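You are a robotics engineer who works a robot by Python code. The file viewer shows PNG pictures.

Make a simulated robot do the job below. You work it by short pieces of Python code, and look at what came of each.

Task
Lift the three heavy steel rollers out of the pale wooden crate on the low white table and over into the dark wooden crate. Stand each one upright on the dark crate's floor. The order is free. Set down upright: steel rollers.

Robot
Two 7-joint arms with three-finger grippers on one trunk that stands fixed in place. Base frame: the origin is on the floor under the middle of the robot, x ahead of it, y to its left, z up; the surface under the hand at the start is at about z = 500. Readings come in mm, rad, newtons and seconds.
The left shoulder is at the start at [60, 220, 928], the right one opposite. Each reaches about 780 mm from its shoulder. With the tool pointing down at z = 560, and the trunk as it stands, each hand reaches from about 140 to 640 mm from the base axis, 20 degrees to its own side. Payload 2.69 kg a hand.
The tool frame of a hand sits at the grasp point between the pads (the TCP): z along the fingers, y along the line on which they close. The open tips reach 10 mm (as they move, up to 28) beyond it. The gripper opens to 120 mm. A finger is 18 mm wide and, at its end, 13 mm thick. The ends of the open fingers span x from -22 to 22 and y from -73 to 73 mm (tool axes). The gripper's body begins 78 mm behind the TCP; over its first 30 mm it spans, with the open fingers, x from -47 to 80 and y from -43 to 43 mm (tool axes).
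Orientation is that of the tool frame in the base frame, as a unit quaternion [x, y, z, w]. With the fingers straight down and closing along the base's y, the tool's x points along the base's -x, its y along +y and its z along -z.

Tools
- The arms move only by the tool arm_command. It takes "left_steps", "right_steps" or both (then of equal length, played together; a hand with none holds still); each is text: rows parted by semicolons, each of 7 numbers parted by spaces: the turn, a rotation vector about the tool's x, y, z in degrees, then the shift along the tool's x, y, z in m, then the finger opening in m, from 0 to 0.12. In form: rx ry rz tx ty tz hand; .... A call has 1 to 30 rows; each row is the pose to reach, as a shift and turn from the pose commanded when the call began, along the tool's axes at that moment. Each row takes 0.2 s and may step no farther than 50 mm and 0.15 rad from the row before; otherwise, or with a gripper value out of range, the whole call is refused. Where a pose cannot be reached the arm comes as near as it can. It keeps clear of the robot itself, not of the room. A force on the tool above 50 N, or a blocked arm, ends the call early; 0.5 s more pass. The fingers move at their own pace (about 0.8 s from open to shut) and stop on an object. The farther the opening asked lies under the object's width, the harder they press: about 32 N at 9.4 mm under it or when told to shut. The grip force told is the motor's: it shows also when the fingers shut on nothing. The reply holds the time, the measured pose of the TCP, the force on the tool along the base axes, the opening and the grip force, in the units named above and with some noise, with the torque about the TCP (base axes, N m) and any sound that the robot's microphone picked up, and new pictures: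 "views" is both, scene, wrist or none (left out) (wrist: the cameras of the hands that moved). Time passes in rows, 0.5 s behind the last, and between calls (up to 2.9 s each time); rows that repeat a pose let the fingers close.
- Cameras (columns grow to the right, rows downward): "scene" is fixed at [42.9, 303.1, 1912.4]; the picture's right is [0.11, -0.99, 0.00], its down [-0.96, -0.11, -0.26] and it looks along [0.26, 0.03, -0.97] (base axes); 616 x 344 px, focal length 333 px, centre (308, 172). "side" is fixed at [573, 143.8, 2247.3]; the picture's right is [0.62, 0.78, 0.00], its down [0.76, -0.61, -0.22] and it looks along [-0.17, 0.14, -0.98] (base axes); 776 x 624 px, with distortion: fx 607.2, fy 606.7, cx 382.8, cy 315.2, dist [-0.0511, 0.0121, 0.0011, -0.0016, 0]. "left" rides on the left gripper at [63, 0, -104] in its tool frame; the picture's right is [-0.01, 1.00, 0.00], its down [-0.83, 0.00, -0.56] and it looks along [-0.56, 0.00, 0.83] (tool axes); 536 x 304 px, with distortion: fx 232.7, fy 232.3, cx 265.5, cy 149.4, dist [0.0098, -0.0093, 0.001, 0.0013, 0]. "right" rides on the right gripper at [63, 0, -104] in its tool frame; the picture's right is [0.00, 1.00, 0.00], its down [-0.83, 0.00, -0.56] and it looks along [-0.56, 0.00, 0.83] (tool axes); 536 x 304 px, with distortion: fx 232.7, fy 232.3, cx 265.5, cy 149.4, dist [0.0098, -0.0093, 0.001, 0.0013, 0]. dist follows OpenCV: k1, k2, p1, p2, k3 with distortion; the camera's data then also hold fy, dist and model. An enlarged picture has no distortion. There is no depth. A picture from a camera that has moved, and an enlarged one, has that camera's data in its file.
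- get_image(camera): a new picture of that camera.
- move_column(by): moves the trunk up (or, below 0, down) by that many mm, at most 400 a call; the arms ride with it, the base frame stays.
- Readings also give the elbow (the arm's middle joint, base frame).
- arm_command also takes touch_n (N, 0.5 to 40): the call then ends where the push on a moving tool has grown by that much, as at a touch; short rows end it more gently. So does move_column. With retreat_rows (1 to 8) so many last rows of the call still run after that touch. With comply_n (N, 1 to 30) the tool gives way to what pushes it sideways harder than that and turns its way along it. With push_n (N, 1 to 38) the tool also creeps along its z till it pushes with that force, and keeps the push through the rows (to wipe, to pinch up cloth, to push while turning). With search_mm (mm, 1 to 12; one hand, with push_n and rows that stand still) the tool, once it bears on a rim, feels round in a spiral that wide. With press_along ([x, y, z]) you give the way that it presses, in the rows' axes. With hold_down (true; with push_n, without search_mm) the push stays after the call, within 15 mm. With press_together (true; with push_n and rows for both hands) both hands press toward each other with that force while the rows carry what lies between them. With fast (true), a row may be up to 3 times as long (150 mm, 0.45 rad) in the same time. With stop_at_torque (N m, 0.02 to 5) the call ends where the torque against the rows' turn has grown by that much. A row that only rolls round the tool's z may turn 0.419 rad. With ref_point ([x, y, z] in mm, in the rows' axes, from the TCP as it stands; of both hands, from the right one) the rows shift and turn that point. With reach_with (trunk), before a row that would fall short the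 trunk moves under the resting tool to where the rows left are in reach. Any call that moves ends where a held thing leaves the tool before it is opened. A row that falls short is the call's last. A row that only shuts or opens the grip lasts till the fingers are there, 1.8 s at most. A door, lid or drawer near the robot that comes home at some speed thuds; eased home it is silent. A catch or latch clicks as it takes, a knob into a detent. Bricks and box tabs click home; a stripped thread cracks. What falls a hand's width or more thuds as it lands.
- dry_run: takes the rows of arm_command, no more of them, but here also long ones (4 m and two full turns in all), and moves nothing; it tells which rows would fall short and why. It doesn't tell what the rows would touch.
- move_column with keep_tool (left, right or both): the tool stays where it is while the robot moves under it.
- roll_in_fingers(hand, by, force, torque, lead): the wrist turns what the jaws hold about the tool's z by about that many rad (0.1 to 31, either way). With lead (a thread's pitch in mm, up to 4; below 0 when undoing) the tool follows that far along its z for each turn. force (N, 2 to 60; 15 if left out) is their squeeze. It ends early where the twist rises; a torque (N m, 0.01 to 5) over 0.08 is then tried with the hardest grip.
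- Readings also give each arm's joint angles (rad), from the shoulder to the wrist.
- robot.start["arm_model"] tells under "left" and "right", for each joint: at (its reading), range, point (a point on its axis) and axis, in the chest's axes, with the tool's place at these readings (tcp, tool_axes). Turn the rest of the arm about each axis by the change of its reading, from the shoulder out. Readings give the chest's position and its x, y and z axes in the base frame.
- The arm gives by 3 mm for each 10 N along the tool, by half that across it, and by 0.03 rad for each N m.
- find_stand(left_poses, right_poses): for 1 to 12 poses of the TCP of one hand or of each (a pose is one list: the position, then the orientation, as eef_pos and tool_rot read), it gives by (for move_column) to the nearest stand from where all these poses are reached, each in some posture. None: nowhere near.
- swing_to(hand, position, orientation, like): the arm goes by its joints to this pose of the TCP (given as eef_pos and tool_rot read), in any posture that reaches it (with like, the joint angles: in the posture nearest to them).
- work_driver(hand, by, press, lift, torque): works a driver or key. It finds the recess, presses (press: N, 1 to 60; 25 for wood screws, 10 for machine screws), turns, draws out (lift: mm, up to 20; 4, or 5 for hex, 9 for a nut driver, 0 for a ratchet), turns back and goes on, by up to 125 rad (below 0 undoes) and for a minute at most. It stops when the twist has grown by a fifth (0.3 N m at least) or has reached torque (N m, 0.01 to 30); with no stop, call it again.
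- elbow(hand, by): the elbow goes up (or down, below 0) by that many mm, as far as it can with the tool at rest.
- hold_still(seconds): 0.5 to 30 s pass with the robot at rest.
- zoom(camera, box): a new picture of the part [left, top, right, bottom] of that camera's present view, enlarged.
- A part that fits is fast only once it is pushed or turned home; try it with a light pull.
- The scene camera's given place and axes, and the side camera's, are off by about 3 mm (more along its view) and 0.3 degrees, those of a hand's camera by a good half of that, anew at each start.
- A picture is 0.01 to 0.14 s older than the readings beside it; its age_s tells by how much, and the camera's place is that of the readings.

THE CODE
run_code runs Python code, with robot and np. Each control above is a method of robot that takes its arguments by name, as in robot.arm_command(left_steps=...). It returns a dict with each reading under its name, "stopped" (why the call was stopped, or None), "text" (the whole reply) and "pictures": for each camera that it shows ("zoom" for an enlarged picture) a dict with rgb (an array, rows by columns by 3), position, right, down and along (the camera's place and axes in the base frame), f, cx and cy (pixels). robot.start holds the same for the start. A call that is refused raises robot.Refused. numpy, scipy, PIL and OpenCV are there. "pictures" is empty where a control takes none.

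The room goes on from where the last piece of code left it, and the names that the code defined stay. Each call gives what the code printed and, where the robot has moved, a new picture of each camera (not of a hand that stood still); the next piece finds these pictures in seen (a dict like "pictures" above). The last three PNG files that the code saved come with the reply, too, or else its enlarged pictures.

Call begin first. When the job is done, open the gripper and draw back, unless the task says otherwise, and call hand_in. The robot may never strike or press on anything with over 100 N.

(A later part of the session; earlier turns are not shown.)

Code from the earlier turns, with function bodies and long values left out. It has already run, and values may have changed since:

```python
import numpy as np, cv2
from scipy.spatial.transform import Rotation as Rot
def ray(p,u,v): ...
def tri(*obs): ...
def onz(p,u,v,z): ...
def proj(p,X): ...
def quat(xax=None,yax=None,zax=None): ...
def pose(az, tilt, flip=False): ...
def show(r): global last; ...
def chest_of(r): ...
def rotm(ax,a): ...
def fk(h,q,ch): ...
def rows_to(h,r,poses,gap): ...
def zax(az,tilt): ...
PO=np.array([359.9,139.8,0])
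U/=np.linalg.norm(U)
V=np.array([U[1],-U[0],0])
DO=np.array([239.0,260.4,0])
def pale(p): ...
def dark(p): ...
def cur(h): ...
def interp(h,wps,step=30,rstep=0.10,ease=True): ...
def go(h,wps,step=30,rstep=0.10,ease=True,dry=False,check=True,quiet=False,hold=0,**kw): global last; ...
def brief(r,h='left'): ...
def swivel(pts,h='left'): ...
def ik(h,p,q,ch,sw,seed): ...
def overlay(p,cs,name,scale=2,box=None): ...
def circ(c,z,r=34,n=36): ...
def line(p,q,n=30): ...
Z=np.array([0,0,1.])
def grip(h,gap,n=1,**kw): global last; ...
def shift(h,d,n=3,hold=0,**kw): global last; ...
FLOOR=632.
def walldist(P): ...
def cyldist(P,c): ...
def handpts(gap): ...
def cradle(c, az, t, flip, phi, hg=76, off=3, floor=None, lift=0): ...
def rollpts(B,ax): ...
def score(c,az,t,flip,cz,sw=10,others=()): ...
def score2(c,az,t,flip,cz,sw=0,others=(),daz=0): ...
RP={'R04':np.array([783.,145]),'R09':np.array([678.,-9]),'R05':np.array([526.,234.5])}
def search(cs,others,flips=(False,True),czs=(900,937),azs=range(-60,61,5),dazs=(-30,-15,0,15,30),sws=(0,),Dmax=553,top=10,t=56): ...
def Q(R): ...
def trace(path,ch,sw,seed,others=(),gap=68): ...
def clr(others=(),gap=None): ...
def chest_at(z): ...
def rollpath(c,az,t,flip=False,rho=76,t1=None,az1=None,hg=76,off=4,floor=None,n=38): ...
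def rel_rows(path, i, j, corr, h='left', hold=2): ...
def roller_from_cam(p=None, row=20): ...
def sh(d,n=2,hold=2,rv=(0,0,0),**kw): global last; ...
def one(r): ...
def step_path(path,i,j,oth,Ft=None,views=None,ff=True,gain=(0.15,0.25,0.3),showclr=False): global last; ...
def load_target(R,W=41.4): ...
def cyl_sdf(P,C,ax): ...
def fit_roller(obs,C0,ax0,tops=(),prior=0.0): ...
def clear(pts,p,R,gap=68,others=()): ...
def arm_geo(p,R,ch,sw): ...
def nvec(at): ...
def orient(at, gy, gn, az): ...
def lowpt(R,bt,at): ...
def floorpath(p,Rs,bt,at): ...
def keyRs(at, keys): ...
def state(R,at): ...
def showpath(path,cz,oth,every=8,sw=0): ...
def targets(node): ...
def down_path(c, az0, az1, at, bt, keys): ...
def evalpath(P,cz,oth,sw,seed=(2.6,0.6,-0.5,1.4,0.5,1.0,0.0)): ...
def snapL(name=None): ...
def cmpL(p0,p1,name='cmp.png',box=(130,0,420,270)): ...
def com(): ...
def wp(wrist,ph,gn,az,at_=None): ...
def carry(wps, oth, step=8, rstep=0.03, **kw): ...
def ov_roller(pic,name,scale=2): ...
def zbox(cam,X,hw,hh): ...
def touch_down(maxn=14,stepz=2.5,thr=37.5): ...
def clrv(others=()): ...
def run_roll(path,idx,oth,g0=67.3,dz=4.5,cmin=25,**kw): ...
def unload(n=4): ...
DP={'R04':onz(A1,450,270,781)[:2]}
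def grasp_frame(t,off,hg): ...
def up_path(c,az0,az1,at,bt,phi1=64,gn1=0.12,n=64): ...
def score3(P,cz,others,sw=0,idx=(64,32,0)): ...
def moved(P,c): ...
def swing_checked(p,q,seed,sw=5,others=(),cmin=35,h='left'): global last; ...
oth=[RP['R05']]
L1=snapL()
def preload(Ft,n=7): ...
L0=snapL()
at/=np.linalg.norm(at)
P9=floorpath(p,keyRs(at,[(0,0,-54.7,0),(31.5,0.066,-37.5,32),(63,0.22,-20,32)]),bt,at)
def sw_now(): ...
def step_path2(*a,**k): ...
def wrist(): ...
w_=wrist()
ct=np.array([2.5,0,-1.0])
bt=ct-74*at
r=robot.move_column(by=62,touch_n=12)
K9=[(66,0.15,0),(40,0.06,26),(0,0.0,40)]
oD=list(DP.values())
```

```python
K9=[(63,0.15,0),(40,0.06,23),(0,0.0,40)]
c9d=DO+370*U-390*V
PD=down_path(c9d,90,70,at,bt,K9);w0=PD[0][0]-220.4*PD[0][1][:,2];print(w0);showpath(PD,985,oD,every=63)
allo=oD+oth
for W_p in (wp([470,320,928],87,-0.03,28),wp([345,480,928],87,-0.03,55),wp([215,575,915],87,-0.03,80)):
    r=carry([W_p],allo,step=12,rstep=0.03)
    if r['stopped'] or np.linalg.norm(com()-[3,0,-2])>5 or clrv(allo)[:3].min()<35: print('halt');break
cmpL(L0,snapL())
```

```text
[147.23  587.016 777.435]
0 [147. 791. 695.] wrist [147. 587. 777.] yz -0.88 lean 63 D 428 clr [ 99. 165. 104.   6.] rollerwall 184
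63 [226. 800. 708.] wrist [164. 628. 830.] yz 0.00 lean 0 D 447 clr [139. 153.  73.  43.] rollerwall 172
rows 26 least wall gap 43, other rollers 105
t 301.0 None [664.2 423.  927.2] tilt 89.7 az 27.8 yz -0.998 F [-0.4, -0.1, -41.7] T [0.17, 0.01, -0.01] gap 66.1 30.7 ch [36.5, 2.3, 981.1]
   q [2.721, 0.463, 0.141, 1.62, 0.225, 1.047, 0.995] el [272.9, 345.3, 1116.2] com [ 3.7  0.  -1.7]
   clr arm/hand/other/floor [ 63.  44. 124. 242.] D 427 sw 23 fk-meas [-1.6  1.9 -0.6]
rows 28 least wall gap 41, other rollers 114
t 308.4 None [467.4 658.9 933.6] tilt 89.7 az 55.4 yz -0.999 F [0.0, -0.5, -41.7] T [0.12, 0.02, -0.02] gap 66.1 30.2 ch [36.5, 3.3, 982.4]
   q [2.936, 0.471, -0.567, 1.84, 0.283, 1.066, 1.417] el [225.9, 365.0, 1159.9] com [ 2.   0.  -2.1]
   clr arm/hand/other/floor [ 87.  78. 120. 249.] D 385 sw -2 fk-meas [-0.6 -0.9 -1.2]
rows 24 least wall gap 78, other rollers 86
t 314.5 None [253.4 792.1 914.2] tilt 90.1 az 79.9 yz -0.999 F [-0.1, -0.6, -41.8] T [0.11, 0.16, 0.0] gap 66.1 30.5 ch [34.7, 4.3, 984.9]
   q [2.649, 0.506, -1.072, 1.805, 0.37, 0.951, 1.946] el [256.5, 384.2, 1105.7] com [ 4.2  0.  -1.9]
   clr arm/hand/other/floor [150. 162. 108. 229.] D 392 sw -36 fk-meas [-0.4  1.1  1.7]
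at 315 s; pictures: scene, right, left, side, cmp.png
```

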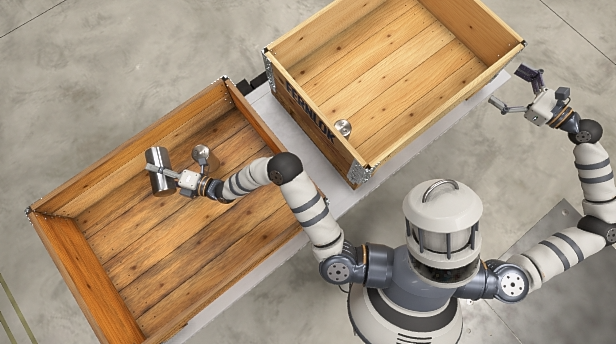

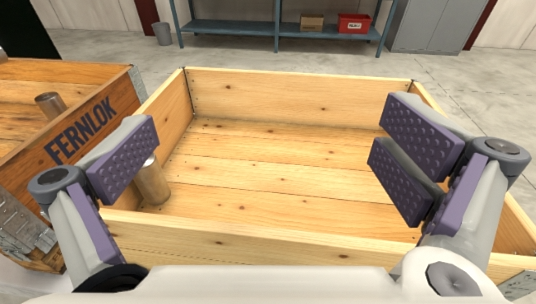

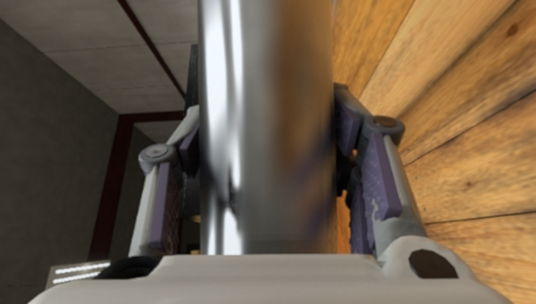

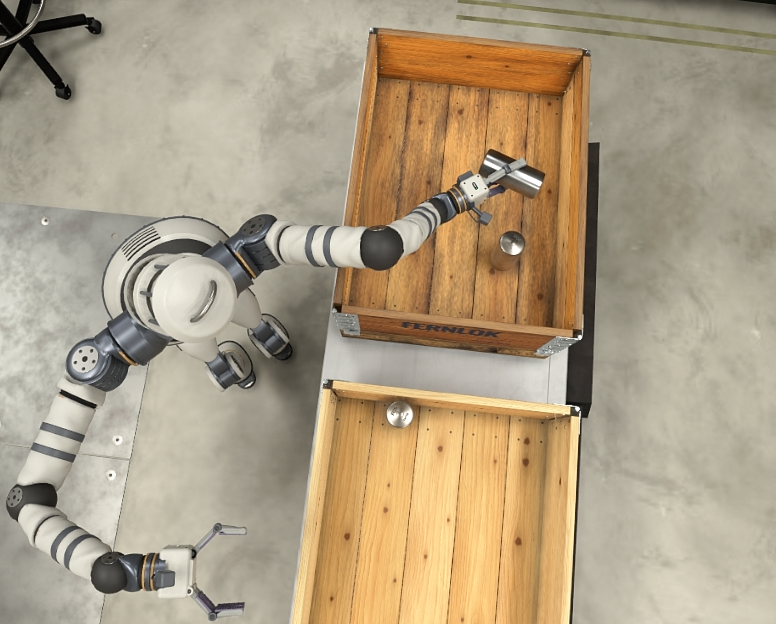

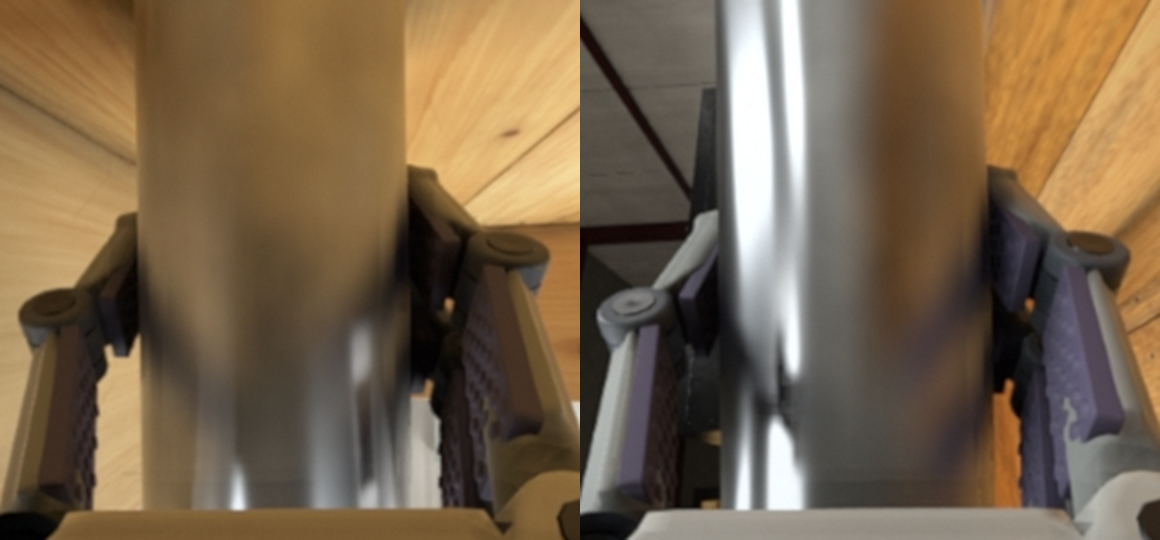

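```python
r=carry([wp([w0[0]+5,w0[1],825],84,0.0,90)],oD,step=9,rstep=0.03)
r=robot.elbow(hand='left',by=45);last=r;one(r);clr(oD)
r=carry([(PD[0][0]+12*Z,Q(PD[0][1]))],oD,step=6,rstep=0.022)
assert not r['stopped'] and np.linalg.norm(com()-[3,0,-2])<6
touch_down(stepz=2.0);clr(oD);print('plan',PD[0][0])
```

```text
rows 19 least wall gap 126, other rollers 86
t 319.5 None [152.2 808.4 812. ] tilt 86.5 az 90.3 yz -0.995 F [-0.8, 0.2, -41.2] T [0.07, 0.13, 0.02] gap 66.1 30.4 ch [33.1, 3.9, 985.2]
   q [2.435, 0.766, -0.932, 1.724, 0.485, 1.033, 1.932] el [234.6, 438.0, 1038.5] com [ 3.2  0.  -1.7]
   clr arm/hand/other/floor [121. 181. 102. 127.] D 408 sw -38 fk-meas [ 0.3  0.5 -0.3]
t 320.9 None [152.4 809.  811.5] tilt 86.4 az 90.2 yz -0.995 F [0.7, 0.0, -40.7] T [0.08, 0.17, -0.01] gap 66.1 30.7 ch [35.0, 4.0, 983.6]
   clr arm/hand/other/floor [119. 181. 102. 127.] D 407 sw -19 fk-meas [ 0.2 -0.1 -0.7]
rows 21 least wall gap 165, other rollers 101
t 326.3 None [147.8 791.9 707.6] tilt 68.1 az 90.1 yz -0.881 F [-0.7, 0.1, -40.8] T [0.09, 0.12, -0.01] gap 66.1 30.1 ch [35.0, 3.1, 980.3]
   q [2.55, 0.944, -0.82, 1.672, 0.321, 0.853, 1.557] el [193.3, 467.0, 1030.5] com [ 3.1  0.  -2. ]
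   clr arm/hand/other/floor [112. 166. 103.  19.] D 418 sw -24 fk-meas [ 0.7 -0.2 -0.8]
t 327.2 None [148.3 792.5 704.5] tilt 68.2 az 90.0 yz -0.880 F [0.8, -0.5, -41.8] T [0.06, 0.1, 0.01] gap 66.1 30.3 ch [34.9, 2.9, 980.3]
t 328.3 None [146.9 791.4 702.8] tilt 68.2 az 90.0 yz -0.880 F [-0.7, -0.9, -40.9] T [0.1, 0.1, -0.01] gap 66.1 30.2 ch [34.9, 3.0, 980.3]
t 329.2 None [147.2 791.5 702.4] tilt 68.1 az 89.9 yz -0.881 F [0.8, -0.1, -40.9] T [0.08, 0.09, 0.03] gap 66.1 30.6 ch [34.9, 2.9, 980.3]
t 330.1 None [147.  791.5 698.9] tilt 68.1 az 89.9 yz -0.881 F [-1.0, -0.2, -40.6] T [0.07, 0.1, -0.02] gap 66.1 30.0 ch [34.9, 3.0, 980.3]
t 331.0 None [147.2 792.2 696.6] tilt 68.2 az 90.0 yz -0.880 F [-0.5, 0.0, -41.2] T [0.1, 0.09, 0.01] gap 66.1 29.9 ch [34.9, 2.9, 980.3]
t 332.1 None [147.9 791.7 696.3] tilt 68.1 az 90.1 yz -0.881 F [-0.8, 0.3, -41.8] T [0.11, 0.12, -0.02] gap 66.1 30.2 ch [35.0, 3.0, 980.3]
t 332.9 None [147.2 793.  694.9] tilt 68.1 az 90.1 yz -0.881 F [-0.3, -0.1, -38.1] T [0.2, -0.02, 0.02] gap 66.1 30.4 ch [34.9, 2.8, 980.3]
t 333.8 None [145.8 792.2 693.5] tilt 68.8 az 90.0 yz -0.887 F [-0.8, 1.1, -34.2] T [0.33, -0.18, 0.05] gap 66.1 30.2 ch [34.8, 2.8, 981.2]
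   clr arm/hand/other/floor [109. 165. 105.   5.] D 424 sw -22 fk-meas [ 0.8 -0.1  0.8]
plan [147.23  791.44  695.052]
at 334 s; pictures: scene, left, side
```

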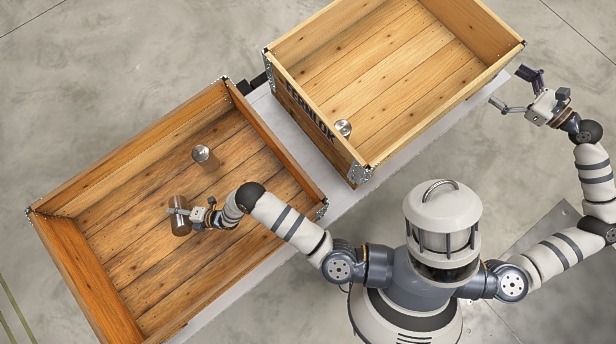

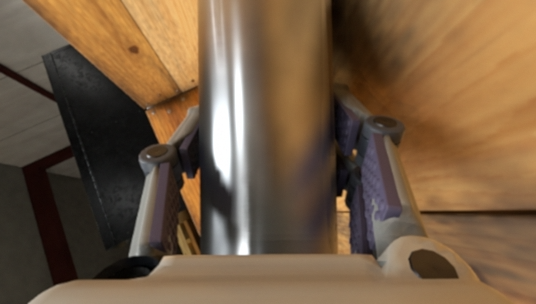

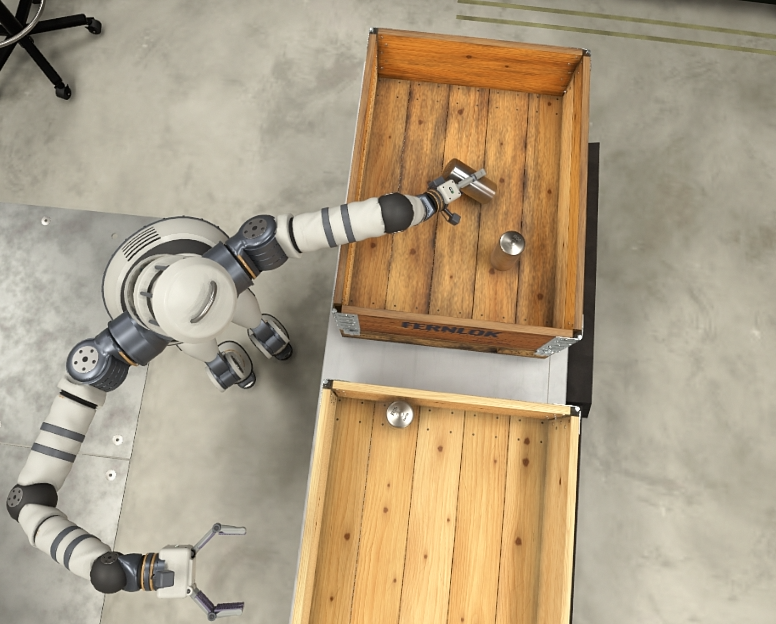

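```python
p,q=cur('left');R=Rot.from_quat(q).as_matrix();s0=state(R,at);print(s0)
PD=floorpath(p,keyRs(at,[(*s0,0),(40,0.06,83,24),(0,0.0,70,40)]),bt,at)
print(robot.dry_run(left_steps=rel_rows(PD[::4],0,16,[0,0,0]))['text'])
k=run_roll(PD,[0,3,7,11,15,19,23,27,31,35,39,43,47,51,55,58,61,64],oD,g0=66.6,dz=4,cmin=35)
ov_roller(snapL(),'o1.png')
```

```text
(np.float64(63.62209488514943), np.float64(0.14157769423057426), np.float64(89.96779492782679))
every row is in reach
3 None p [148.2 793.8 696.6] dev [-0.  -1.1  0.5] rdev [-0.2 -0.3  0. ] yz -0.86 F [-2.8, 0.8, -32.7] Ft [ -2.  -1. -32.] T [0.33, -0.18, 0.08] gap 66.1
7 None p [153.  797.7 699.9] dev [ 1.2 -0.7  0.7] rdev [ 0.2  0.1 -0.2] yz -0.83 F [-2.6, -1.4, -27.3] Ft [ -3.  -1. -30.] T [0.35, -0.28, -0.04] gap 66.1
11 None p [158.5 802.9 702.9] dev [2.7 1.3 0.8] rdev [ 0.2  0.1 -0.1] yz -0.79 F [-2.7, -2.6, -27.8] Ft [ -3.  -1. -29.] T [0.16, -0.22, -0.07] gap 66.1
15 None p [160.8 805.1 706.7] dev [0.7 0.5 2.1] rdev [ 0.3  0.  -0.2] yz -0.75 F [-2.3, -1.4, -27.8] Ft [ -4.  -1. -27.] T [0.18, -0.27, -0.04] gap 66.1
19 None p [165.7 806.9 708.9] dev [ 0.8 -0.3  2.1] rdev [ 0.1 -0.  -0.1] yz -0.71 F [-3.1, -0.1, -26.7] Ft [ -4.  -1. -26.] T [0.31, -0.16, 0.03] gap 66.1
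23 None p [172.5 809.6 709.8] dev [2.6 0.1 1.1] rdev [ 0.2 -0.2 -0.1] yz -0.66 F [-4.2, -1.7, -22.5] Ft [ -5.  -1. -25.] T [0.18, -0.09, -0.04] gap 66.1
27 None p [176.2 811.4 711.7] dev [ 1.  -0.3  1.3] rdev [0.2 0.1 0.4] yz -0.60 F [-6.7, -1.7, -10.9] Ft [ -4.  -1. -23.] T [0.08, 0.02, 0.01] gap 66.1
31 None p [182.1 813.6 713.8] dev [1.4 0.  2.2] rdev [-0.3 -0.2  0.6] yz -0.54 F [-5.5, -2.2, -21.2] Ft [ -3.  -0. -22.] T [0.07, 0.17, -0.01] gap 66.1
35 None p [187.5 814.5 714.4] dev [ 1.1 -0.3  2. ] rdev [-0.4  0.1  0.5] yz -0.47 F [-4.7, -1.8, -22.2] Ft [ -2.  -0. -22.] T [0.07, 0.21, -0.01] gap 66.1
39 None p [193.9 816.1 714.1] dev [1.6 0.8 1.3] rdev [-0.3  0.2  0.8] yz -0.41 F [-3.1, 0.3, -20.9] Ft [ -1.   0. -22.] T [0.03, 0.18, -0.01] gap 66.1
43 None p [200.2 814.9 714.3] dev [ 2.  -0.1  1.4] rdev [ 0.1 -0.3  0.1] yz -0.36 F [1.0, 2.2, -17.8] Ft [  1.  -0. -22.] T [0.05, 0.0, 0.02] gap 66.1
47 None p [206.5 813.6 714.8] dev [ 2.5 -0.4  2.3] rdev [ 0.3 -0.1  0.3] yz -0.29 F [3.3, 2.1, -21.8] Ft [  2.  -0. -21.] T [0.12, -0.1, 0.03] gap 66.1
51 None p [211.8 811.3 713.7] dev [ 2.2 -1.   2. ] rdev [-0.1  0.1  0.4] yz -0.22 F [2.7, -0.3, -18.9] Ft [  4.  -1. -21.] T [0.03, 0.09, 0.03] gap 66.1
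55 None p [217.9 810.8 713.6] dev [3.  1.1 3.1] rdev [-0.1  0.3  0.1] yz -0.15 F [4.3, -0.4, -20.6] Ft [  5.  -1. -21.] T [0.0, 0.06, 0.05] gap 66.1
58 None p [220.7 807.7 711.7] dev [2.1 0.3 2.3] rdev [0.1 0.3 0.3] yz -0.10 F [4.7, -1.8, -19.7] Ft [  5.  -2. -21.] T [-0.09, 0.06, 0.07] gap 66.1
61 None p [224.5 806.1 709.8] dev [2.4 1.5 1.8] rdev [-0.2  0.7  0.3] yz -0.05 F [3.7, -0.3, -21.4] Ft [  5.  -2. -21.] T [-0.16, 0.2, 0.06] gap 66.1
64 None p [229.3 803.7 708.4] dev [4.  2.1 1.9] rdev [0.2 0.4 0.3] yz 0.00 F [4.7, 2.0, -18.9] Ft [  6.  -2. -20.] T [-0.19, 0.23, 0.03] gap 66.1
   clr arm/hand/other/floor [108. 149.  72.  44.] D 446 sw -48 fk-meas [-1.7 -1.3 -0. ]
at 356 s; pictures: scene, left, side, o1.png
```

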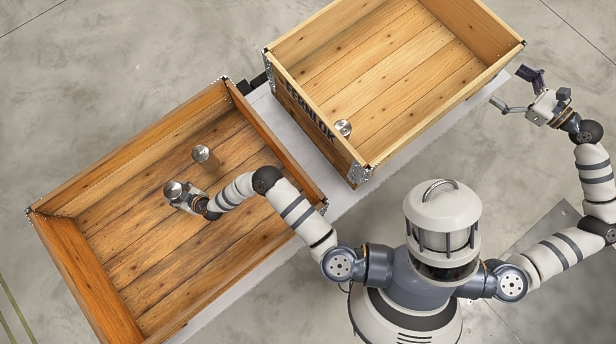

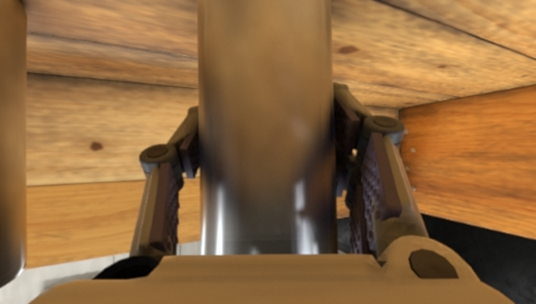

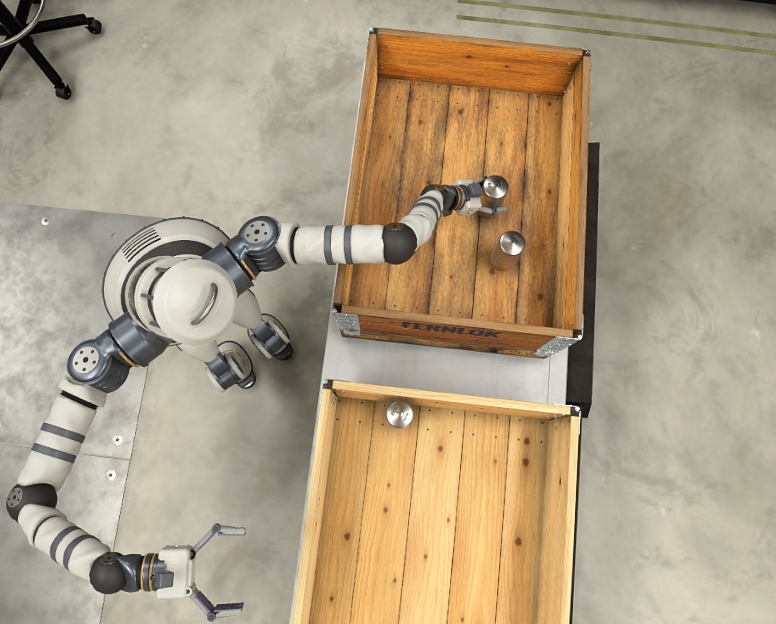

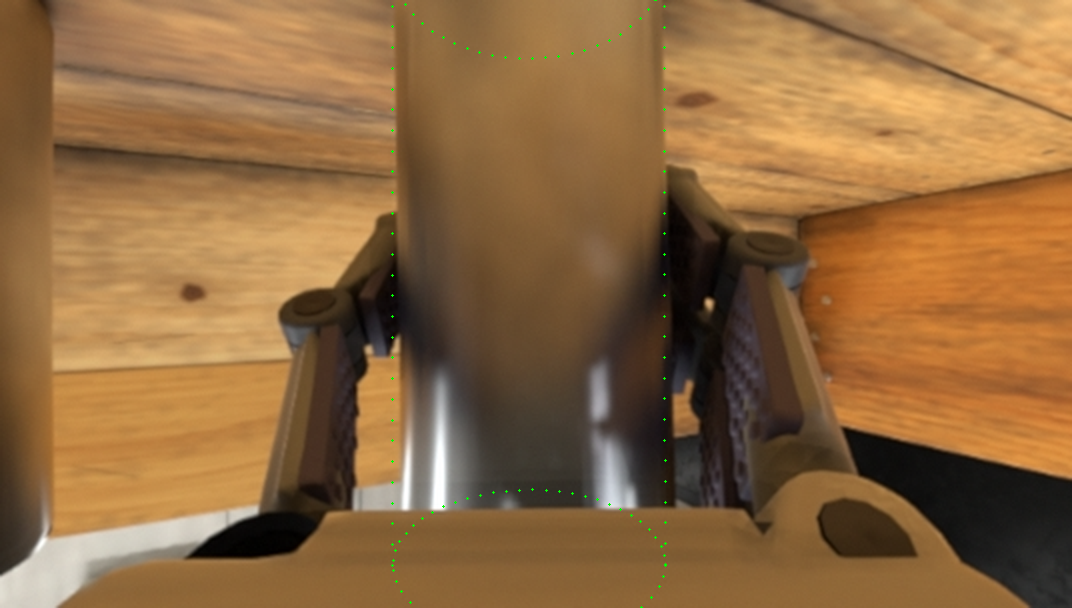

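```python
unload()
r=grip('left',0.0655,3)
r=grip('left',0.072,2)
r=grip('left',0.100,1)
p,q=cur('left');DP['R09']=p[:2].copy();oD=list(DP.values())
b_=np.array([np.cos(np.radians(70)),np.sin(np.radians(70)),0])
r=go('left',[(p-22*b_+12*Z,q)],step=6,quiet=True);one(r)
r=robot.elbow(hand='left',by=50);last=r;one(r);clr([DP['R04']])
r=go('left',[(p-40*b_+70*Z,q),(p-45*b_+200*Z,q)],step=20,quiet=True);one(r);clr(oD)
A1=robot.zoom(camera='side',box=[430,150,560,290])['pictures']['zoom']
```

```text
t 356.6 None [229.6 803.7 708.7] tilt 56.3 az 70.1 yz 0.013 F [5.1, 4.2, -10.9] T [-0.15, 0.23, -0.02] gap 66.1 30.1 ch [34.8, 0.7, 976.3]
t 357.7 None [229.5 803.6 708.6] tilt 56.7 az 70.0 yz 0.012 F [4.3, 2.6, -5.8] T [0.01, 0.25, 0.26] gap 66.1 30.2 ch [35.9, 1.1, 977.3]
t 358.8 None [229.5 803.5 708.6] tilt 56.7 az 70.0 yz 0.012 F [2.3, 2.9, -1.0] T [0.32, 0.09, -0.02] gap 66.1 29.8 ch [35.7, 0.7, 977.3]
t 361.7 stop None [229.4 801.8 707.5] tilt 56.6 az 69.6 yz 0.002 F [1.3, -1.2, 1.4] T [0.02, -0.09, -0.06] gap 66.1 2.1 
     q [2.297, 0.766, -0.981, 1.504, -0.387, 0.696, 1.086] el [242.8, 438.4, 1000.9] chest [35.4, -0.4, 977.2]
   >> left joints allow a turn about the tool's z of: [6.283, -2.793]
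t 362.7 stop None [228.1 804.6 705.5] tilt 56.5 az 70.3 yz 0.012 F [0.0, -0.2, 0.6] T [0.02, -0.02, -0.01] gap 72.0 0.2 
     q [2.293, 0.766, -0.981, 1.499, -0.393, 0.689, 1.084] el [243.2, 440.6, 1000.4] chest [35.2, -0.2, 977.1]
   >> left joints allow a turn about the tool's z of: [6.283, -2.793]
t 363.7 stop None [228.1 804.6 705.5] tilt 56.5 az 70.3 yz 0.012 F [0.1, 0.1, -0.1] T [0.0, 0.02, 0.02] gap 100.1 0.0 
     q [2.293, 0.766, -0.981, 1.499, -0.393, 0.689, 1.084] el [243.2, 440.6, 1000.4] chest [35.3, -0.2, 977.1]
   >> left joints allow a turn about the tool's z of: [6.283, -2.793]
t 365.5 None [218.4 785.3 710. ] tilt 56.5 az 70.3 yz 0.012 F [-0.3, 0.8, -1.0] T [0.01, 0.05, -0.02] gap 100.1 0.0 ch [35.2, -0.2, 977.1]
t 366.7 None [218.5 785.7 709.7] tilt 56.3 az 69.9 yz 0.003 F [-0.8, -1.2, 0.8] T [-0.01, -0.01, -0.05] gap 100.1 0.0 ch [34.6, 0.1, 977.3]
   clr arm/hand/other/floor [132. 171.  60.  51.] D 429 sw -22 fk-meas [ 0.2 -0.4 -0.8]
t 369.5 None [214.  760.4 907. ] tilt 56.5 az 70.2 yz 0.013 F [1.0, -0.2, 0.2] T [0.0, -0.06, -0.01] gap 100.1 0.1 ch [34.4, 0.1, 977.4]
   clr arm/hand/other/floor [152. 185. 110. 248.] D 385 sw -53 fk-meas [-0.5  0.1 -0.5]
at 370 s; pictures: scene, left, side, 564_zoom.png
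```

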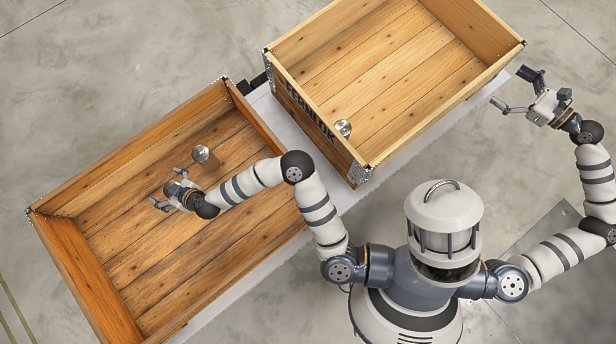

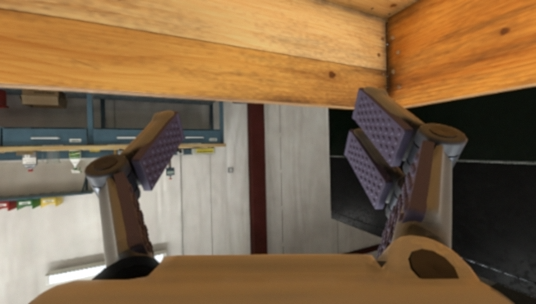

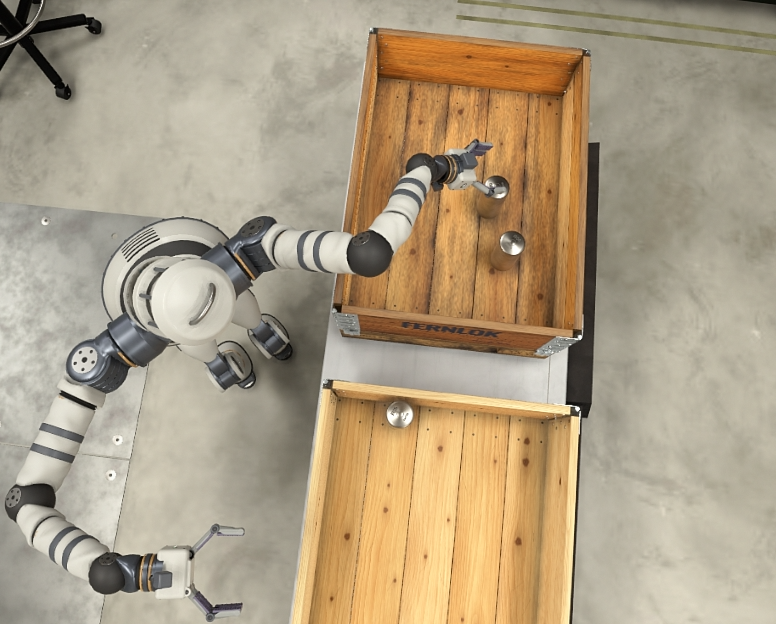

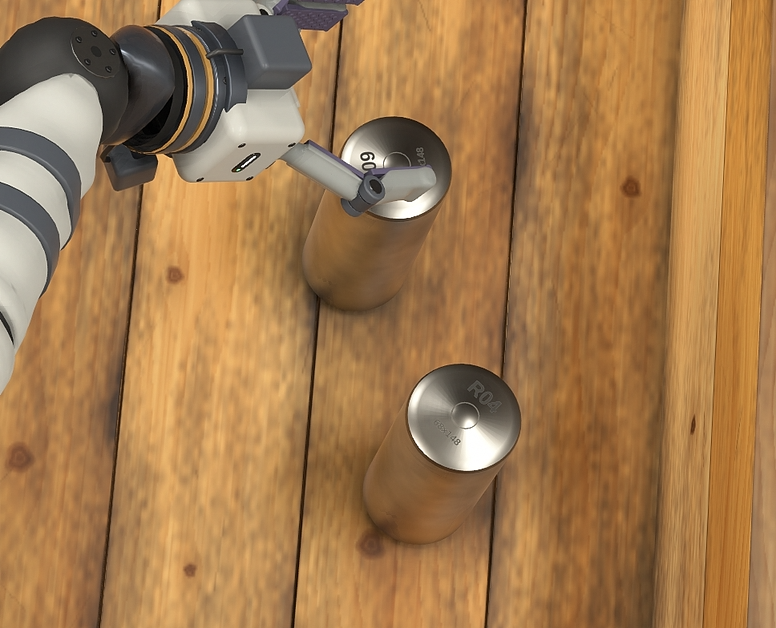

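```python
def plan_chain(chain,others=()):
    ch=chest_of(last);x=np.array(last['left_joint angles']);plan=[]
    for p,q,sw in chain:
        x1,e,s,pts=ik('left',np.array(p,float),q,ch,sw,x);cs=[];zs=[]
        for f in np.linspace(0,1,11):
            P_,R,pts_,_=fk('left',x+(x1-x)*f,ch);cs.append(min(clear(pts_,P_,R,100,others)[:3]));zs.append(P_[2])
        print(np.round(p),x1.round(2),'err %.1f sw %.0f'%(e,s),'min clr %.0f min z %.0f'%(min(cs),min(zs)));x=x1;plan.append((p,q,x1,e,min(cs)))
    return plan
def run_chain(plan,cmin=40):
    global last
    assert all(e<1.5 and c>=cmin for *_,e,c in plan)
    for p,q,x1,e,c in plan:
        r=robot.swing_to(hand='left',position=list(map(float,p)),orientation=list(map(float,q)),like=list(map(float,x1)));last=r;one(r);clr([])
        assert not r['stopped'] and np.abs(np.array(r['left_joint angles'])-x1).max()<0.6
allr=oD+[RP['R05']]
plan=plan_chain([([350,760,980],pose(65,80),-15),([580,560,1000],pose(50,80),10),([630,400,1000],pose(60,62),20),([570,300,970],pose(100,42),25),([545,215,910],pose(135,30),25)],allr)
def drag_path(c0,segs,t,zt,off,ds=4):
    # segs: (length, heading0, heading1, az0, az1)
    c=np.array([c0[0],c0[1],FLOOR]);out=[]
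    def node(az):
        R=Rot.from_quat(pose(az,t)).as_matrix();a=np.radians(az)
        return (np.array([c[0]-off*np.cos(a),c[1]-off*np.sin(a),zt]),R,c.copy(),Z)
    out.append(node(segs[0][3]))
    for L,h0,h1,a0,a1 in segs:
        n=int(round(L/ds))
        for i in range(n):
            h=np.radians(h0+(h1-h0)*(i+.5)/n);c+=L/n*np.array([np.cos(h),np.sin(h),0]);out.append(node(a0+(a1-a0)*(i+1)/n))
    return out
segs=[(24,20,20,135,135),(56,20,-15,135,100),(64,-15,-45,100,55),(72,-45,-50,55,20)]
DG=drag_path(RP['R05'],segs,30,757,3)
x=plan[-1][2]
for i in range(0,len(DG),6):
    p,R,B,ax=DG[i];x,e,s,pts=ik('left',p,Q(R),chest_at(945),25,x)
    print(i,B[:2].round(),pale(B).round(),'q',x.round(2),'err %.1f D %.0f'%(e,np.linalg.norm(pts[5]-pts[1])),np.round(clear(pts,p,R,68)))
```

```text
[350 760 980] [ 2.97  0.35 -1.1   1.75 -0.05  0.6   0.46] err 0.2 sw -24 min clr 109 min z 906
[ 580  560 1000] [ 2.97  0.16 -0.43  1.6   0.79  0.58 -0.48] err 1.2 sw -8 min clr 96 min z 980
[ 630  400 1000] [ 2.85  0.2   0.28  1.16  1.63  1.14 -1.45] err 0.0 sw 20 min clr 100 min z 999
[570 300 970] [ 2.43 -0.13 -0.17  0.2   2.6   1.87 -1.5 ] err 6.3 sw 25 min clr 111 min z 969
[545 215 910] [ 2.38 -0.15 -0.03  0.2   2.86  2.01 -0.77] err 23.0 sw 25 min clr 70 min z 904
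0 [526. 234.] [184.  50.] q [ 2.39  0.01  0.45  0.63  2.43  1.76 -0.51] err 0.0 D 550 [ 83.   6. 999.  91.]
6 [549. 243.] [206.  60.] q [ 2.21 -0.11 -0.05  0.2   2.86  1.87 -0.73] err 6.2 D 563 [ 71.  16. 999.  91.]
12 [572. 248.] [226.  73.] q [ 2.21 -0.14 -0.13  0.2   2.86  1.77 -0.97] err 7.0 D 563 [ 69.  18. 999.  91.]
18 [596. 247.] [243.  91.] q [ 2.21 -0.16 -0.19  0.2   2.86  1.67 -1.19] err 5.8 D 563 [ 68.  27. 999.  91.]
24 [619. 240.] [254. 112.] q [ 2.21 -0.19 -0.22  0.2   2.86  1.56 -1.43] err 1.0 D 563 [ 67.  43. 999.  91.]
30 [640. 229.] [261. 135.] q [ 2.35 -0.06  0.47  0.55  2.16  1.37 -1.46] err 1.5 D 554 [ 96.  65. 999.  91.]
36 [658. 213.] [263. 159.] q [ 2.43 -0.03  0.47  0.74  2.13  1.16 -1.63] err 0.0 D 543 [106.  90. 999.  91.]
42 [675. 196.] [263. 183.] q [ 2.44 -0.03  0.48  0.74  2.14  1.06 -1.81] err 0.0 D 543 [106. 103. 999.  91.]
48 [691. 179.] [262. 207.] q [ 2.42 -0.03  0.47  0.71  2.19  0.98 -2.02] err 0.0 D 545 [105. 102. 999.  91.]
54 [707. 160.] [260. 231.] q [ 2.39 -0.05  0.47  0.63  2.28  0.91 -2.28] err 0.0 D 550 [101. 106. 999.  91.]
at 370 s; pictures: none, as the robot has not moved
```

```python
T5=26
segs=[(16,15,15,135,135),(48,12,-35,135,85),(60,-35,-55,85,45),(80,-52,-52,45,25)]
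DG=drag_path(RP['R05'],segs,T5,757,3)
x=np.array([2.39,0.01,0.45,0.63,2.43,1.76,-0.51])
for i in list(range(0,len(DG),4))+[len(DG)-1]:
    p,R,B,ax=DG[i];x,e,s,pts=ik('left',p,Q(R),chest_at(935),25,x)
    print(i,B[:2].round(),pale(B).round(),'q',x.round(2),'err %.1f D %.0f'%(e,np.linalg.norm(pts[5]-pts[1])),np.round(clear(pts,p,R,68)))
plan=plan_chain([([350,760,980],pose(65,80),-24),([580,560,1000],pose(50,80),-8),([630,400,1000],pose(60,62),20),([545,310,970],pose(100,42),25),([510,245,915],pose(135,T5),25)],allr)
```

```text
0 [526. 234.] [184.  50.] q [ 2.51  0.06  0.45  0.8   2.47  1.66 -0.48] err 0.0 D 538 [ 77.   7. 999.  92.]
4 [541. 239.] [198.  58.] q [ 2.41  0.02  0.45  0.57  2.46  1.74 -0.56] err 0.0 D 553 [ 84.  15. 999.  92.]
8 [557. 240.] [210.  69.] q [ 2.45  0.02  0.46  0.67  2.37  1.64 -0.77] err 0.0 D 548 [ 91.  13. 999.  92.]
12 [573. 237.] [219.  82.] q [ 2.51  0.02  0.47  0.8   2.29  1.5  -0.96] err 0.0 D 538 [ 96.  18. 999.  92.]
16 [587. 229.] [224.  97.] q [ 2.57  0.03  0.47  0.94  2.23  1.35 -1.14] err 0.0 D 525 [ 99.  28. 999.  92.]
20 [600. 220.] [226. 113.] q [ 2.59  0.03  0.48  0.98  2.19  1.27 -1.27] err 0.0 D 521 [104.  43. 999.  92.]
24 [612. 209.] [227. 129.] q [ 2.61  0.03  0.49  1.02  2.17  1.18 -1.4 ] err 0.0 D 516 [109.  60. 999.  92.]
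28 [622. 197.] [226. 145.] q [ 2.62  0.03  0.49  1.06  2.15  1.09 -1.54] err 0.0 D 512 [113.  71. 999.  92.]
32 [632. 184.] [224. 161.] q [ 2.63  0.03  0.49  1.07  2.15  1.02 -1.67] err 0.0 D 510 [114.  70. 999.  92.]
36 [642. 171.] [222. 177.] q [ 2.6   0.01  0.5   1.02  2.17  1.02 -1.75] err 0.0 D 517 [112.  68. 999.  92.]
40 [652. 159.] [220. 193.] q [ 2.57 -0.02  0.5   0.95  2.19  1.01 -1.84] err 0.0 D 524 [111.  66. 999.  92.]
44 [661. 146.] [218. 208.] q [ 2.54 -0.05  0.5   0.88  2.22  1.01 -1.94] err 0.0 D 531 [108.  64. 999.  92.]
48 [671. 134.] [216. 224.] q [ 2.5  -0.08  0.51  0.79  2.26  1.01 -2.04] err 0.0 D 539 [105.  63. 999.  92.]
51 [679. 124.] [215. 236.] q [ 2.47 -0.1   0.5   0.7   2.29  1.02 -2.13] err 0.0 D 545 [102.  63. 999.  92.]
[350 760 980] [ 2.97  0.35 -1.1   1.75 -0.05  0.6   0.46] err 0.0 sw -24 min clr 109 min z 906
[ 580  560 1000] [ 2.97  0.15 -0.44  1.6   0.79  0.56 -0.47] err 0.0 sw -9 min clr 97 min z 980
[ 630  400 1000] [ 2.85  0.2   0.28  1.16  1.63  1.14 -1.45] err 0.0 sw 20 min clr 100 min z 1000
[545 310 970] [ 2.64  0.05  0.48  0.68  2.04  1.84 -1.23] err 0.0 sw 25 min clr 114 min z 970
[510 245 915] [ 2.6   0.06  0.46  0.67  2.47  1.9  -0.59] err 0.0 sw 25 min clr 68 min z 915
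at 370 s; pictures: none, as the robot has not moved
```

```python
run_chain(plan)
p0,R0=DG[0][:2]
r=go('left',[(p0+V*8+Z*150,Q(R0))],step=15,quiet=True);one(r);clr([RP['R05']])
r=robot.move_column(by=float(round(938-last['chest position'][2])));last=r;brief(r);clr([RP['R05']])
r=go('left',[(p0+V*6+Z*60,Q(R0))],step=10,quiet=True,touch_n=5);one(r);clr([])
L1=snapL();overlay(L1,[circ(RP['R05'],778,33),line(PO+15*V+832*Z+50*U,PO+15*V+832*Z+350*U),line(PO+15*V+632*Z+50*U,PO+15*V+632*Z+350*U)],'o1.png')
```

```text
t 371.1 None [350.6 760.4 980. ] tilt 79.6 az 65.1 yz 0.002 F [0.7, 0.2, -0.3] T [-0.01, 0.0, 0.03] gap 100.1 0.1 ch [34.1, -0.4, 977.7]
   clr arm/hand/other/floor [161. 168. 999. 280.] D 404 sw -26 fk-meas [-0.6 -0.7 -0.4]
t 372.6 None [ 580.2  559.9 1000.2] tilt 80.0 az 50.0 yz 0.005 F [-1.2, -0.5, -0.1] T [0.0, -0.02, -0.03] gap 100.1 0.0 ch [35.3, 0.1, 978.0]
   clr arm/hand/other/floor [161. 101. 999. 300.] D 430 sw -12 fk-meas [-0.7  0.4  1. ]
t 374.4 None [629.3 399.1 998.8] tilt 61.9 az 60.1 yz -0.001 F [-0.2, -0.2, -0.7] T [0.03, 0.02, -0.02] gap 100.1 0.1 ch [35.3, 0.1, 978.4]
   clr arm/hand/other/floor [161. 133. 999. 333.] D 498 sw 21 fk-meas [0.5 0.5 2.2]
t 375.8 None [544.  310.  970.1] tilt 42.2 az 100.1 yz 0.000 F [0.1, -0.7, 0.4] T [-0.03, 0.0, 0.03] gap 100.1 0.0 ch [35.2, 0.1, 978.4]
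   clr arm/hand/other/floor [158. 114. 999. 313.] D 546 sw 23 fk-meas [1.1 0.3 0.4]
t 376.9 None [509.1 243.9 914.9] tilt 26.0 az 134.5 yz -0.005 F [0.0, 0.2, 0.6] T [-0.01, 0.01, 0.03] gap 100.1 0.0 ch [35.3, 0.1, 977.9]
   clr arm/hand/other/floor [155.  68. 999. 260.] D 546 sw 26 fk-meas [1.1 0.8 1.5]
DRY 5 left hand would fall short: row 4, 5 (row 4: joint 6 at its end (1 is at the shoulder); short by 7.0 mm and 0.0 rad; no clear posture reaches the last pose from here; it does with the tool turned by [-0.017, -0.244, -0.087] rad about the base axes; with reach_with the robot looks for a place from which the rows are in reach)
Traceback (most recent call last):
  File "code82", line 4, in <module>
    r=go('left',[(p0+V*8+Z*150,Q(R0))],step=15,quiet=True);one(r);clr([RP['R05']])
  File "code11", line 34, in go
    raise RuntimeError('not in reach')
RuntimeError: not in reach
at 377 s; pictures: scene, left, side
```

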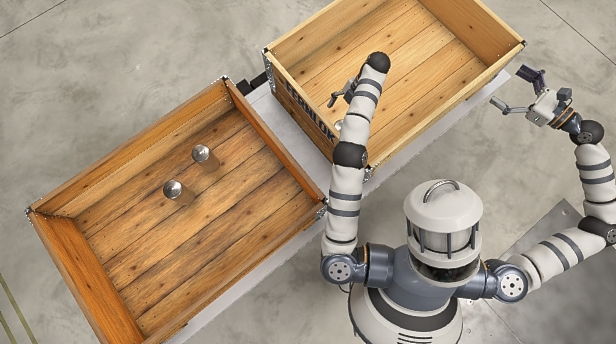

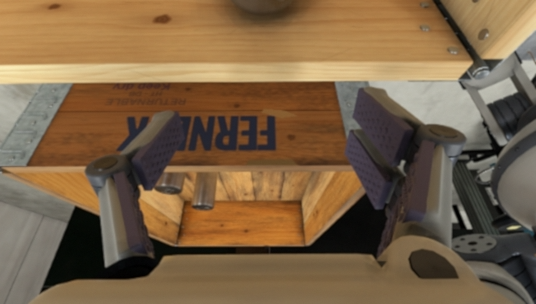

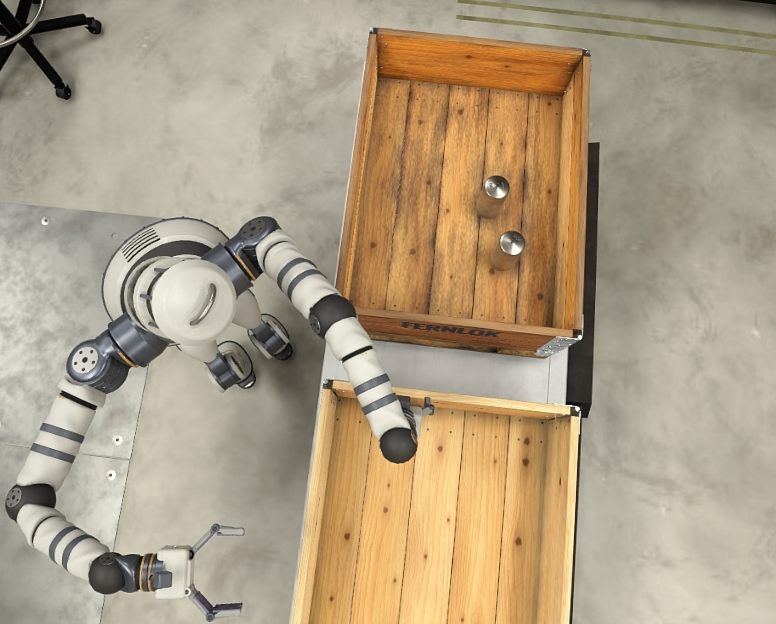

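```python
r=go('left',[([521,237,870],Q(R0)),(p0+V*4+Z*58,Q(R0))],step=12,quiet=True,touch_n=5);one(r);clr([])
r=robot.move_column(by=float(round(936-last['chest position'][2])),keep_tool='left');last=r;brief(r);clr([])
L1=snapL();overlay(L1,[circ(RP['R05'],778,33),line(PO+15*V+832*Z+50*U,PO+15*V+832*Z+350*U),line(PO+15*V+632*Z+50*U,PO+15*V+632*Z+350*U)],'o1.png')
```

```text
t 381.5 None [532.  229.9 815.6] tilt 25.9 az 134.9 yz -0.000 F [0.5, -0.1, 0.5] T [-0.01, 0.01, 0.03] gap 100.1 0.0 ch [35.4, 0.1, 977.9]
   clr arm/hand/other/floor [116.  17. 999. 161.] D 552 sw 27 fk-meas [0.8 0.5 1.2]
t 383.0 stop None [532.9 229.9 815.2] tilt 26.0 az 135.3 yz 0.002 F [-0.3, 0.6, 0.0] T [0.0, -0.02, 0.01] gap 100.1 0.1 
     q [2.529, 0.016, 0.433, 0.609, 2.501, 1.822, -0.571] el [339.1, 213.8, 1023.9] chest [42.8, 0.3, 938.3]
   clr arm/hand/other/floor [108.  17. 999. 161.] D 551 sw 23 fk-meas [-0.   0.2  0.8]
at 383 s; pictures: scene, right, left, side, o1.png
```

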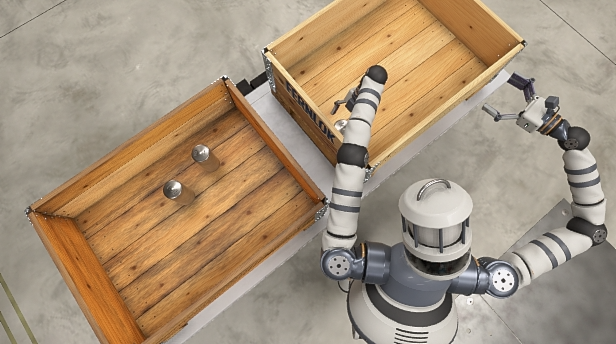

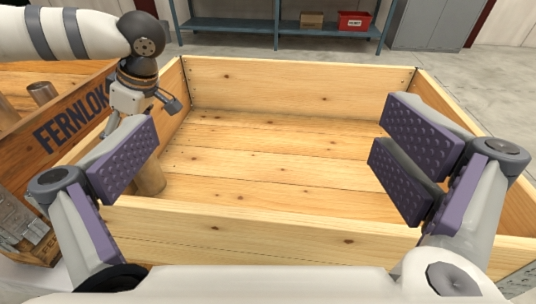

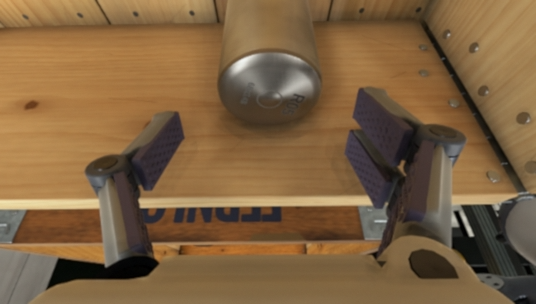

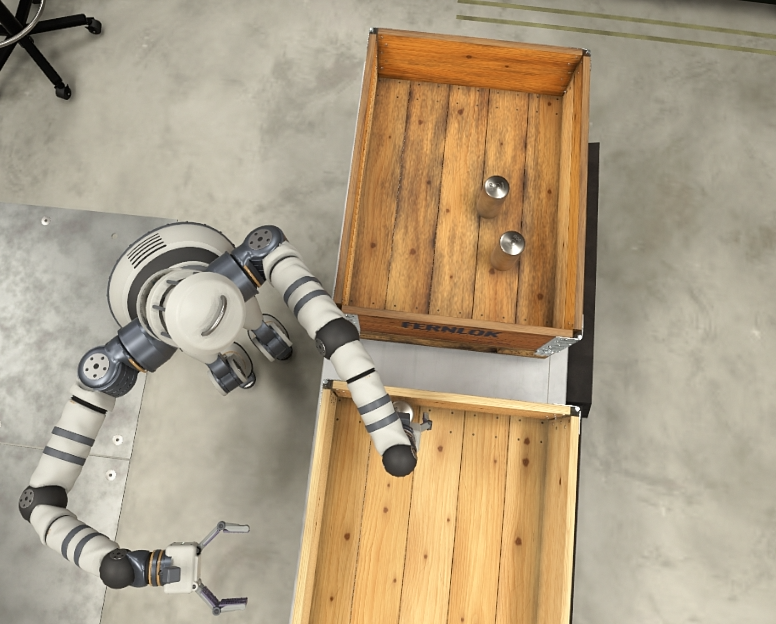

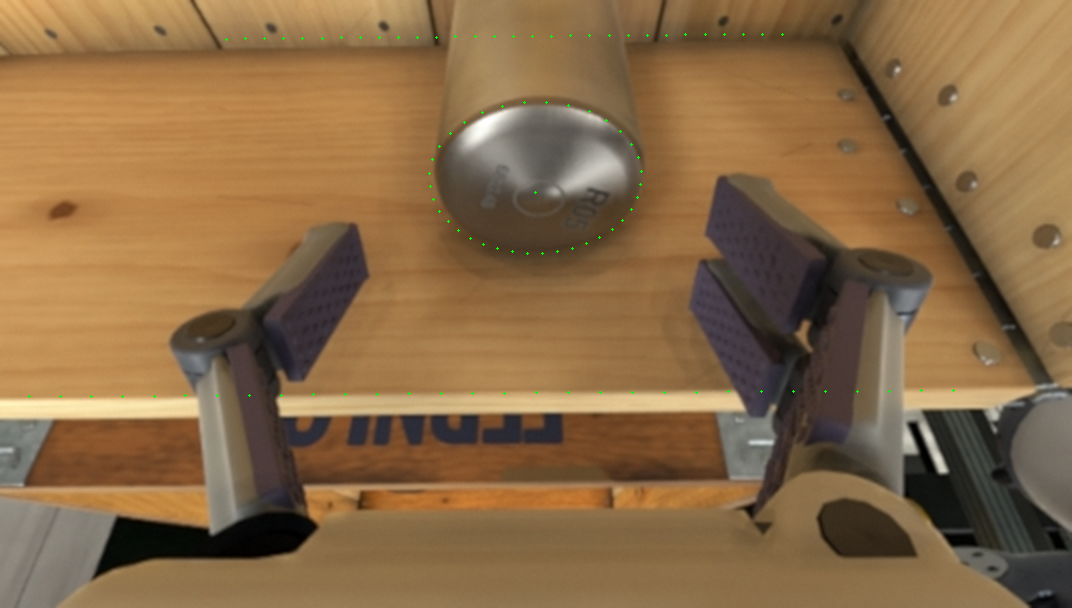

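```python
RP['R05']=np.array([525.3,233.7])
DG=drag_path(RP['R05'],segs,T5,759,3);p0,R0=DG[0][:2]
r=go('left',[(p0,Q(R0))],step=8,quiet=True,touch_n=5);one(r);assert not r['stopped']
e=p0-cur('left')[0]
if np.linalg.norm(e)>1.5: r=sh(e,n=2,hold=2)
r=grip('left',0.08,1);r=grip('left',0.066,2);r=grip('left',0.0,2)
L0=snapL()
preload(np.array([0,0,-21.]))
def drag(path,idx,L=21,g0=None):
    global last
    g0=g0 or last['left_finger_gap']
    for i,j in zip(idx[:-1],idx[1:]):
        F=np.array(last['left_contact_force']);corr=[0,0,float(np.clip(0.25*(F[2]+L),-2.5,2.5))]
        sub=[path[i]]
        for m in range(i,j):
            a_,b_=path[m],path[m+1];sub+=[((a_[0]+b_[0])/2,a_[1]@Rot.from_rotvec(Rot.from_matrix(a_[1].T@b_[1]).as_rotvec()/2).as_matrix()),b_]
        r=robot.arm_command(left_steps=rel_rows(sub,0,len(sub)-1,corr));last=r
        p,q=cur('left');R=Rot.from_quat(q).as_matrix();dev=p-path[j][0]
        print(j,r['stopped'],p,'dev',dev.round(1),'rdev',np.degrees(Rot.from_matrix(path[j][1].T@R).as_rotvec()).round(1),'F',r['left_contact_force'],'T',r['left_wrist_torque'],'gap',r['left_finger_gap'],'clr',clrv().round(),'sw %.0f'%sw_now())
        if r['stopped'] or abs(dev[2])>4 or abs(r['left_finger_gap']-g0)>1.5 or clrv()[0]<20: print('HALT');return j
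    return j
print(robot.dry_run(left_steps=rel_rows(DG[::2],0,25,[0,0,0]))['text'])
k=drag(DG,[0,2,4])
cmpL(L0,snapL())
```

```text
t 385.9 None [529.  232.5 758.2] tilt 26.1 az 135.2 yz 0.004 F [-0.1, -0.3, 0.1] T [-0.01, -0.02, 0.0] gap 100.1 0.1 ch [42.8, 0.3, 938.3]
t 386.7 None [524.8 231.5 760.7] tilt 25.9 az 135.4 yz 0.004 F [0.4, 0.6, 0.7] T [-0.01, 0.01, -0.01] gap 100.1 0.0 ch [42.8, 0.3, 938.3]
t 387.5 stop None [524.8 231.4 760.7] tilt 25.9 az 135.4 yz 0.004 F [-0.3, 1.0, 0.8] T [0.0, -0.01, -0.01] gap 80.0 0.0 
     q [2.512, 0.058, 0.442, 0.801, 2.48, 1.655, -0.478] el [335.9, 224.5, 1018.6] chest [42.8, 0.3, 938.3]
   >> left joints allow a turn about the tool's z of: [2.618, -3.491]
t 388.5 stop None [526.9 233.6 760.6] tilt 26.1 az 134.8 yz -0.001 F [2.4, 2.8, 0.5] T [0.11, -0.15, -0.04] gap 68.2 5.2 
     q [2.512, 0.058, 0.438, 0.801, 2.477, 1.651, -0.476] el [336.4, 226.2, 1019.7] chest [43.0, 0.5, 938.3]
   >> left joints allow a turn about the tool's z of: [2.618, -3.491]
t 389.5 stop None [527.  233.5 760.6] tilt 26.2 az 134.2 yz -0.004 F [5.8, 3.5, 2.4] T [-0.11, 0.08, 0.07] gap 68.2 30.7 
     q [2.51, 0.054, 0.438, 0.796, 2.477, 1.655, -0.478] el [334.2, 225.1, 1017.9] chest [43.0, 0.5, 938.3]
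   >> left joints allow a turn about the tool's z of: [2.618, -3.491]
t 390.6 None [526.9 233.6 760.6] tilt 25.9 az 134.4 yz -0.005 F [3.1, -0.4, -3.7] T [0.14, -0.19, -0.01] gap 68.2 30.6 ch [43.1, 0.4, 938.2]
t 391.7 None [526.9 233.6 760.6] tilt 26.1 az 134.8 yz -0.001 F [-1.5, 1.0, -13.5] T [0.16, -0.12, 0.01] gap 68.2 30.6 ch [43.3, 0.7, 938.2]
t 392.8 None [527.  233.6 760.7] tilt 26.1 az 134.7 yz -0.001 F [-2.3, 0.1, -18.8] T [0.14, -0.08, 0.02] gap 68.2 30.8 ch [44.3, 0.6, 938.3]
t 393.9 None [527.  233.7 760.7] tilt 26.1 az 135.1 yz 0.001 F [-2.9, 0.4, -21.5] T [0.12, -0.19, 0.06] gap 68.2 30.0 ch [44.5, 0.7, 938.3]
every row is in reach
2 None [531.8 233.9 761.4] dev [-3.3  0.3  2.4] rdev [-0.6 -0.2  0.4] F [-6.4, -1.0, -20.0] T [-0.03, 0.17, -0.02] gap 68.2 clr [ 81.   9. 999.  96.] sw 25
4 None [541.2 234.9 760.3] dev [-1.7 -0.8  1.3] rdev [-0.6 -0.   0.3] F [-6.2, -0.8, -21.3] T [-0.04, 0.12, 0.02] gap 68.2 clr [ 85.  14. 999.  95.] sw 25
at 397 s; pictures: scene, left, side, cmp.png
```

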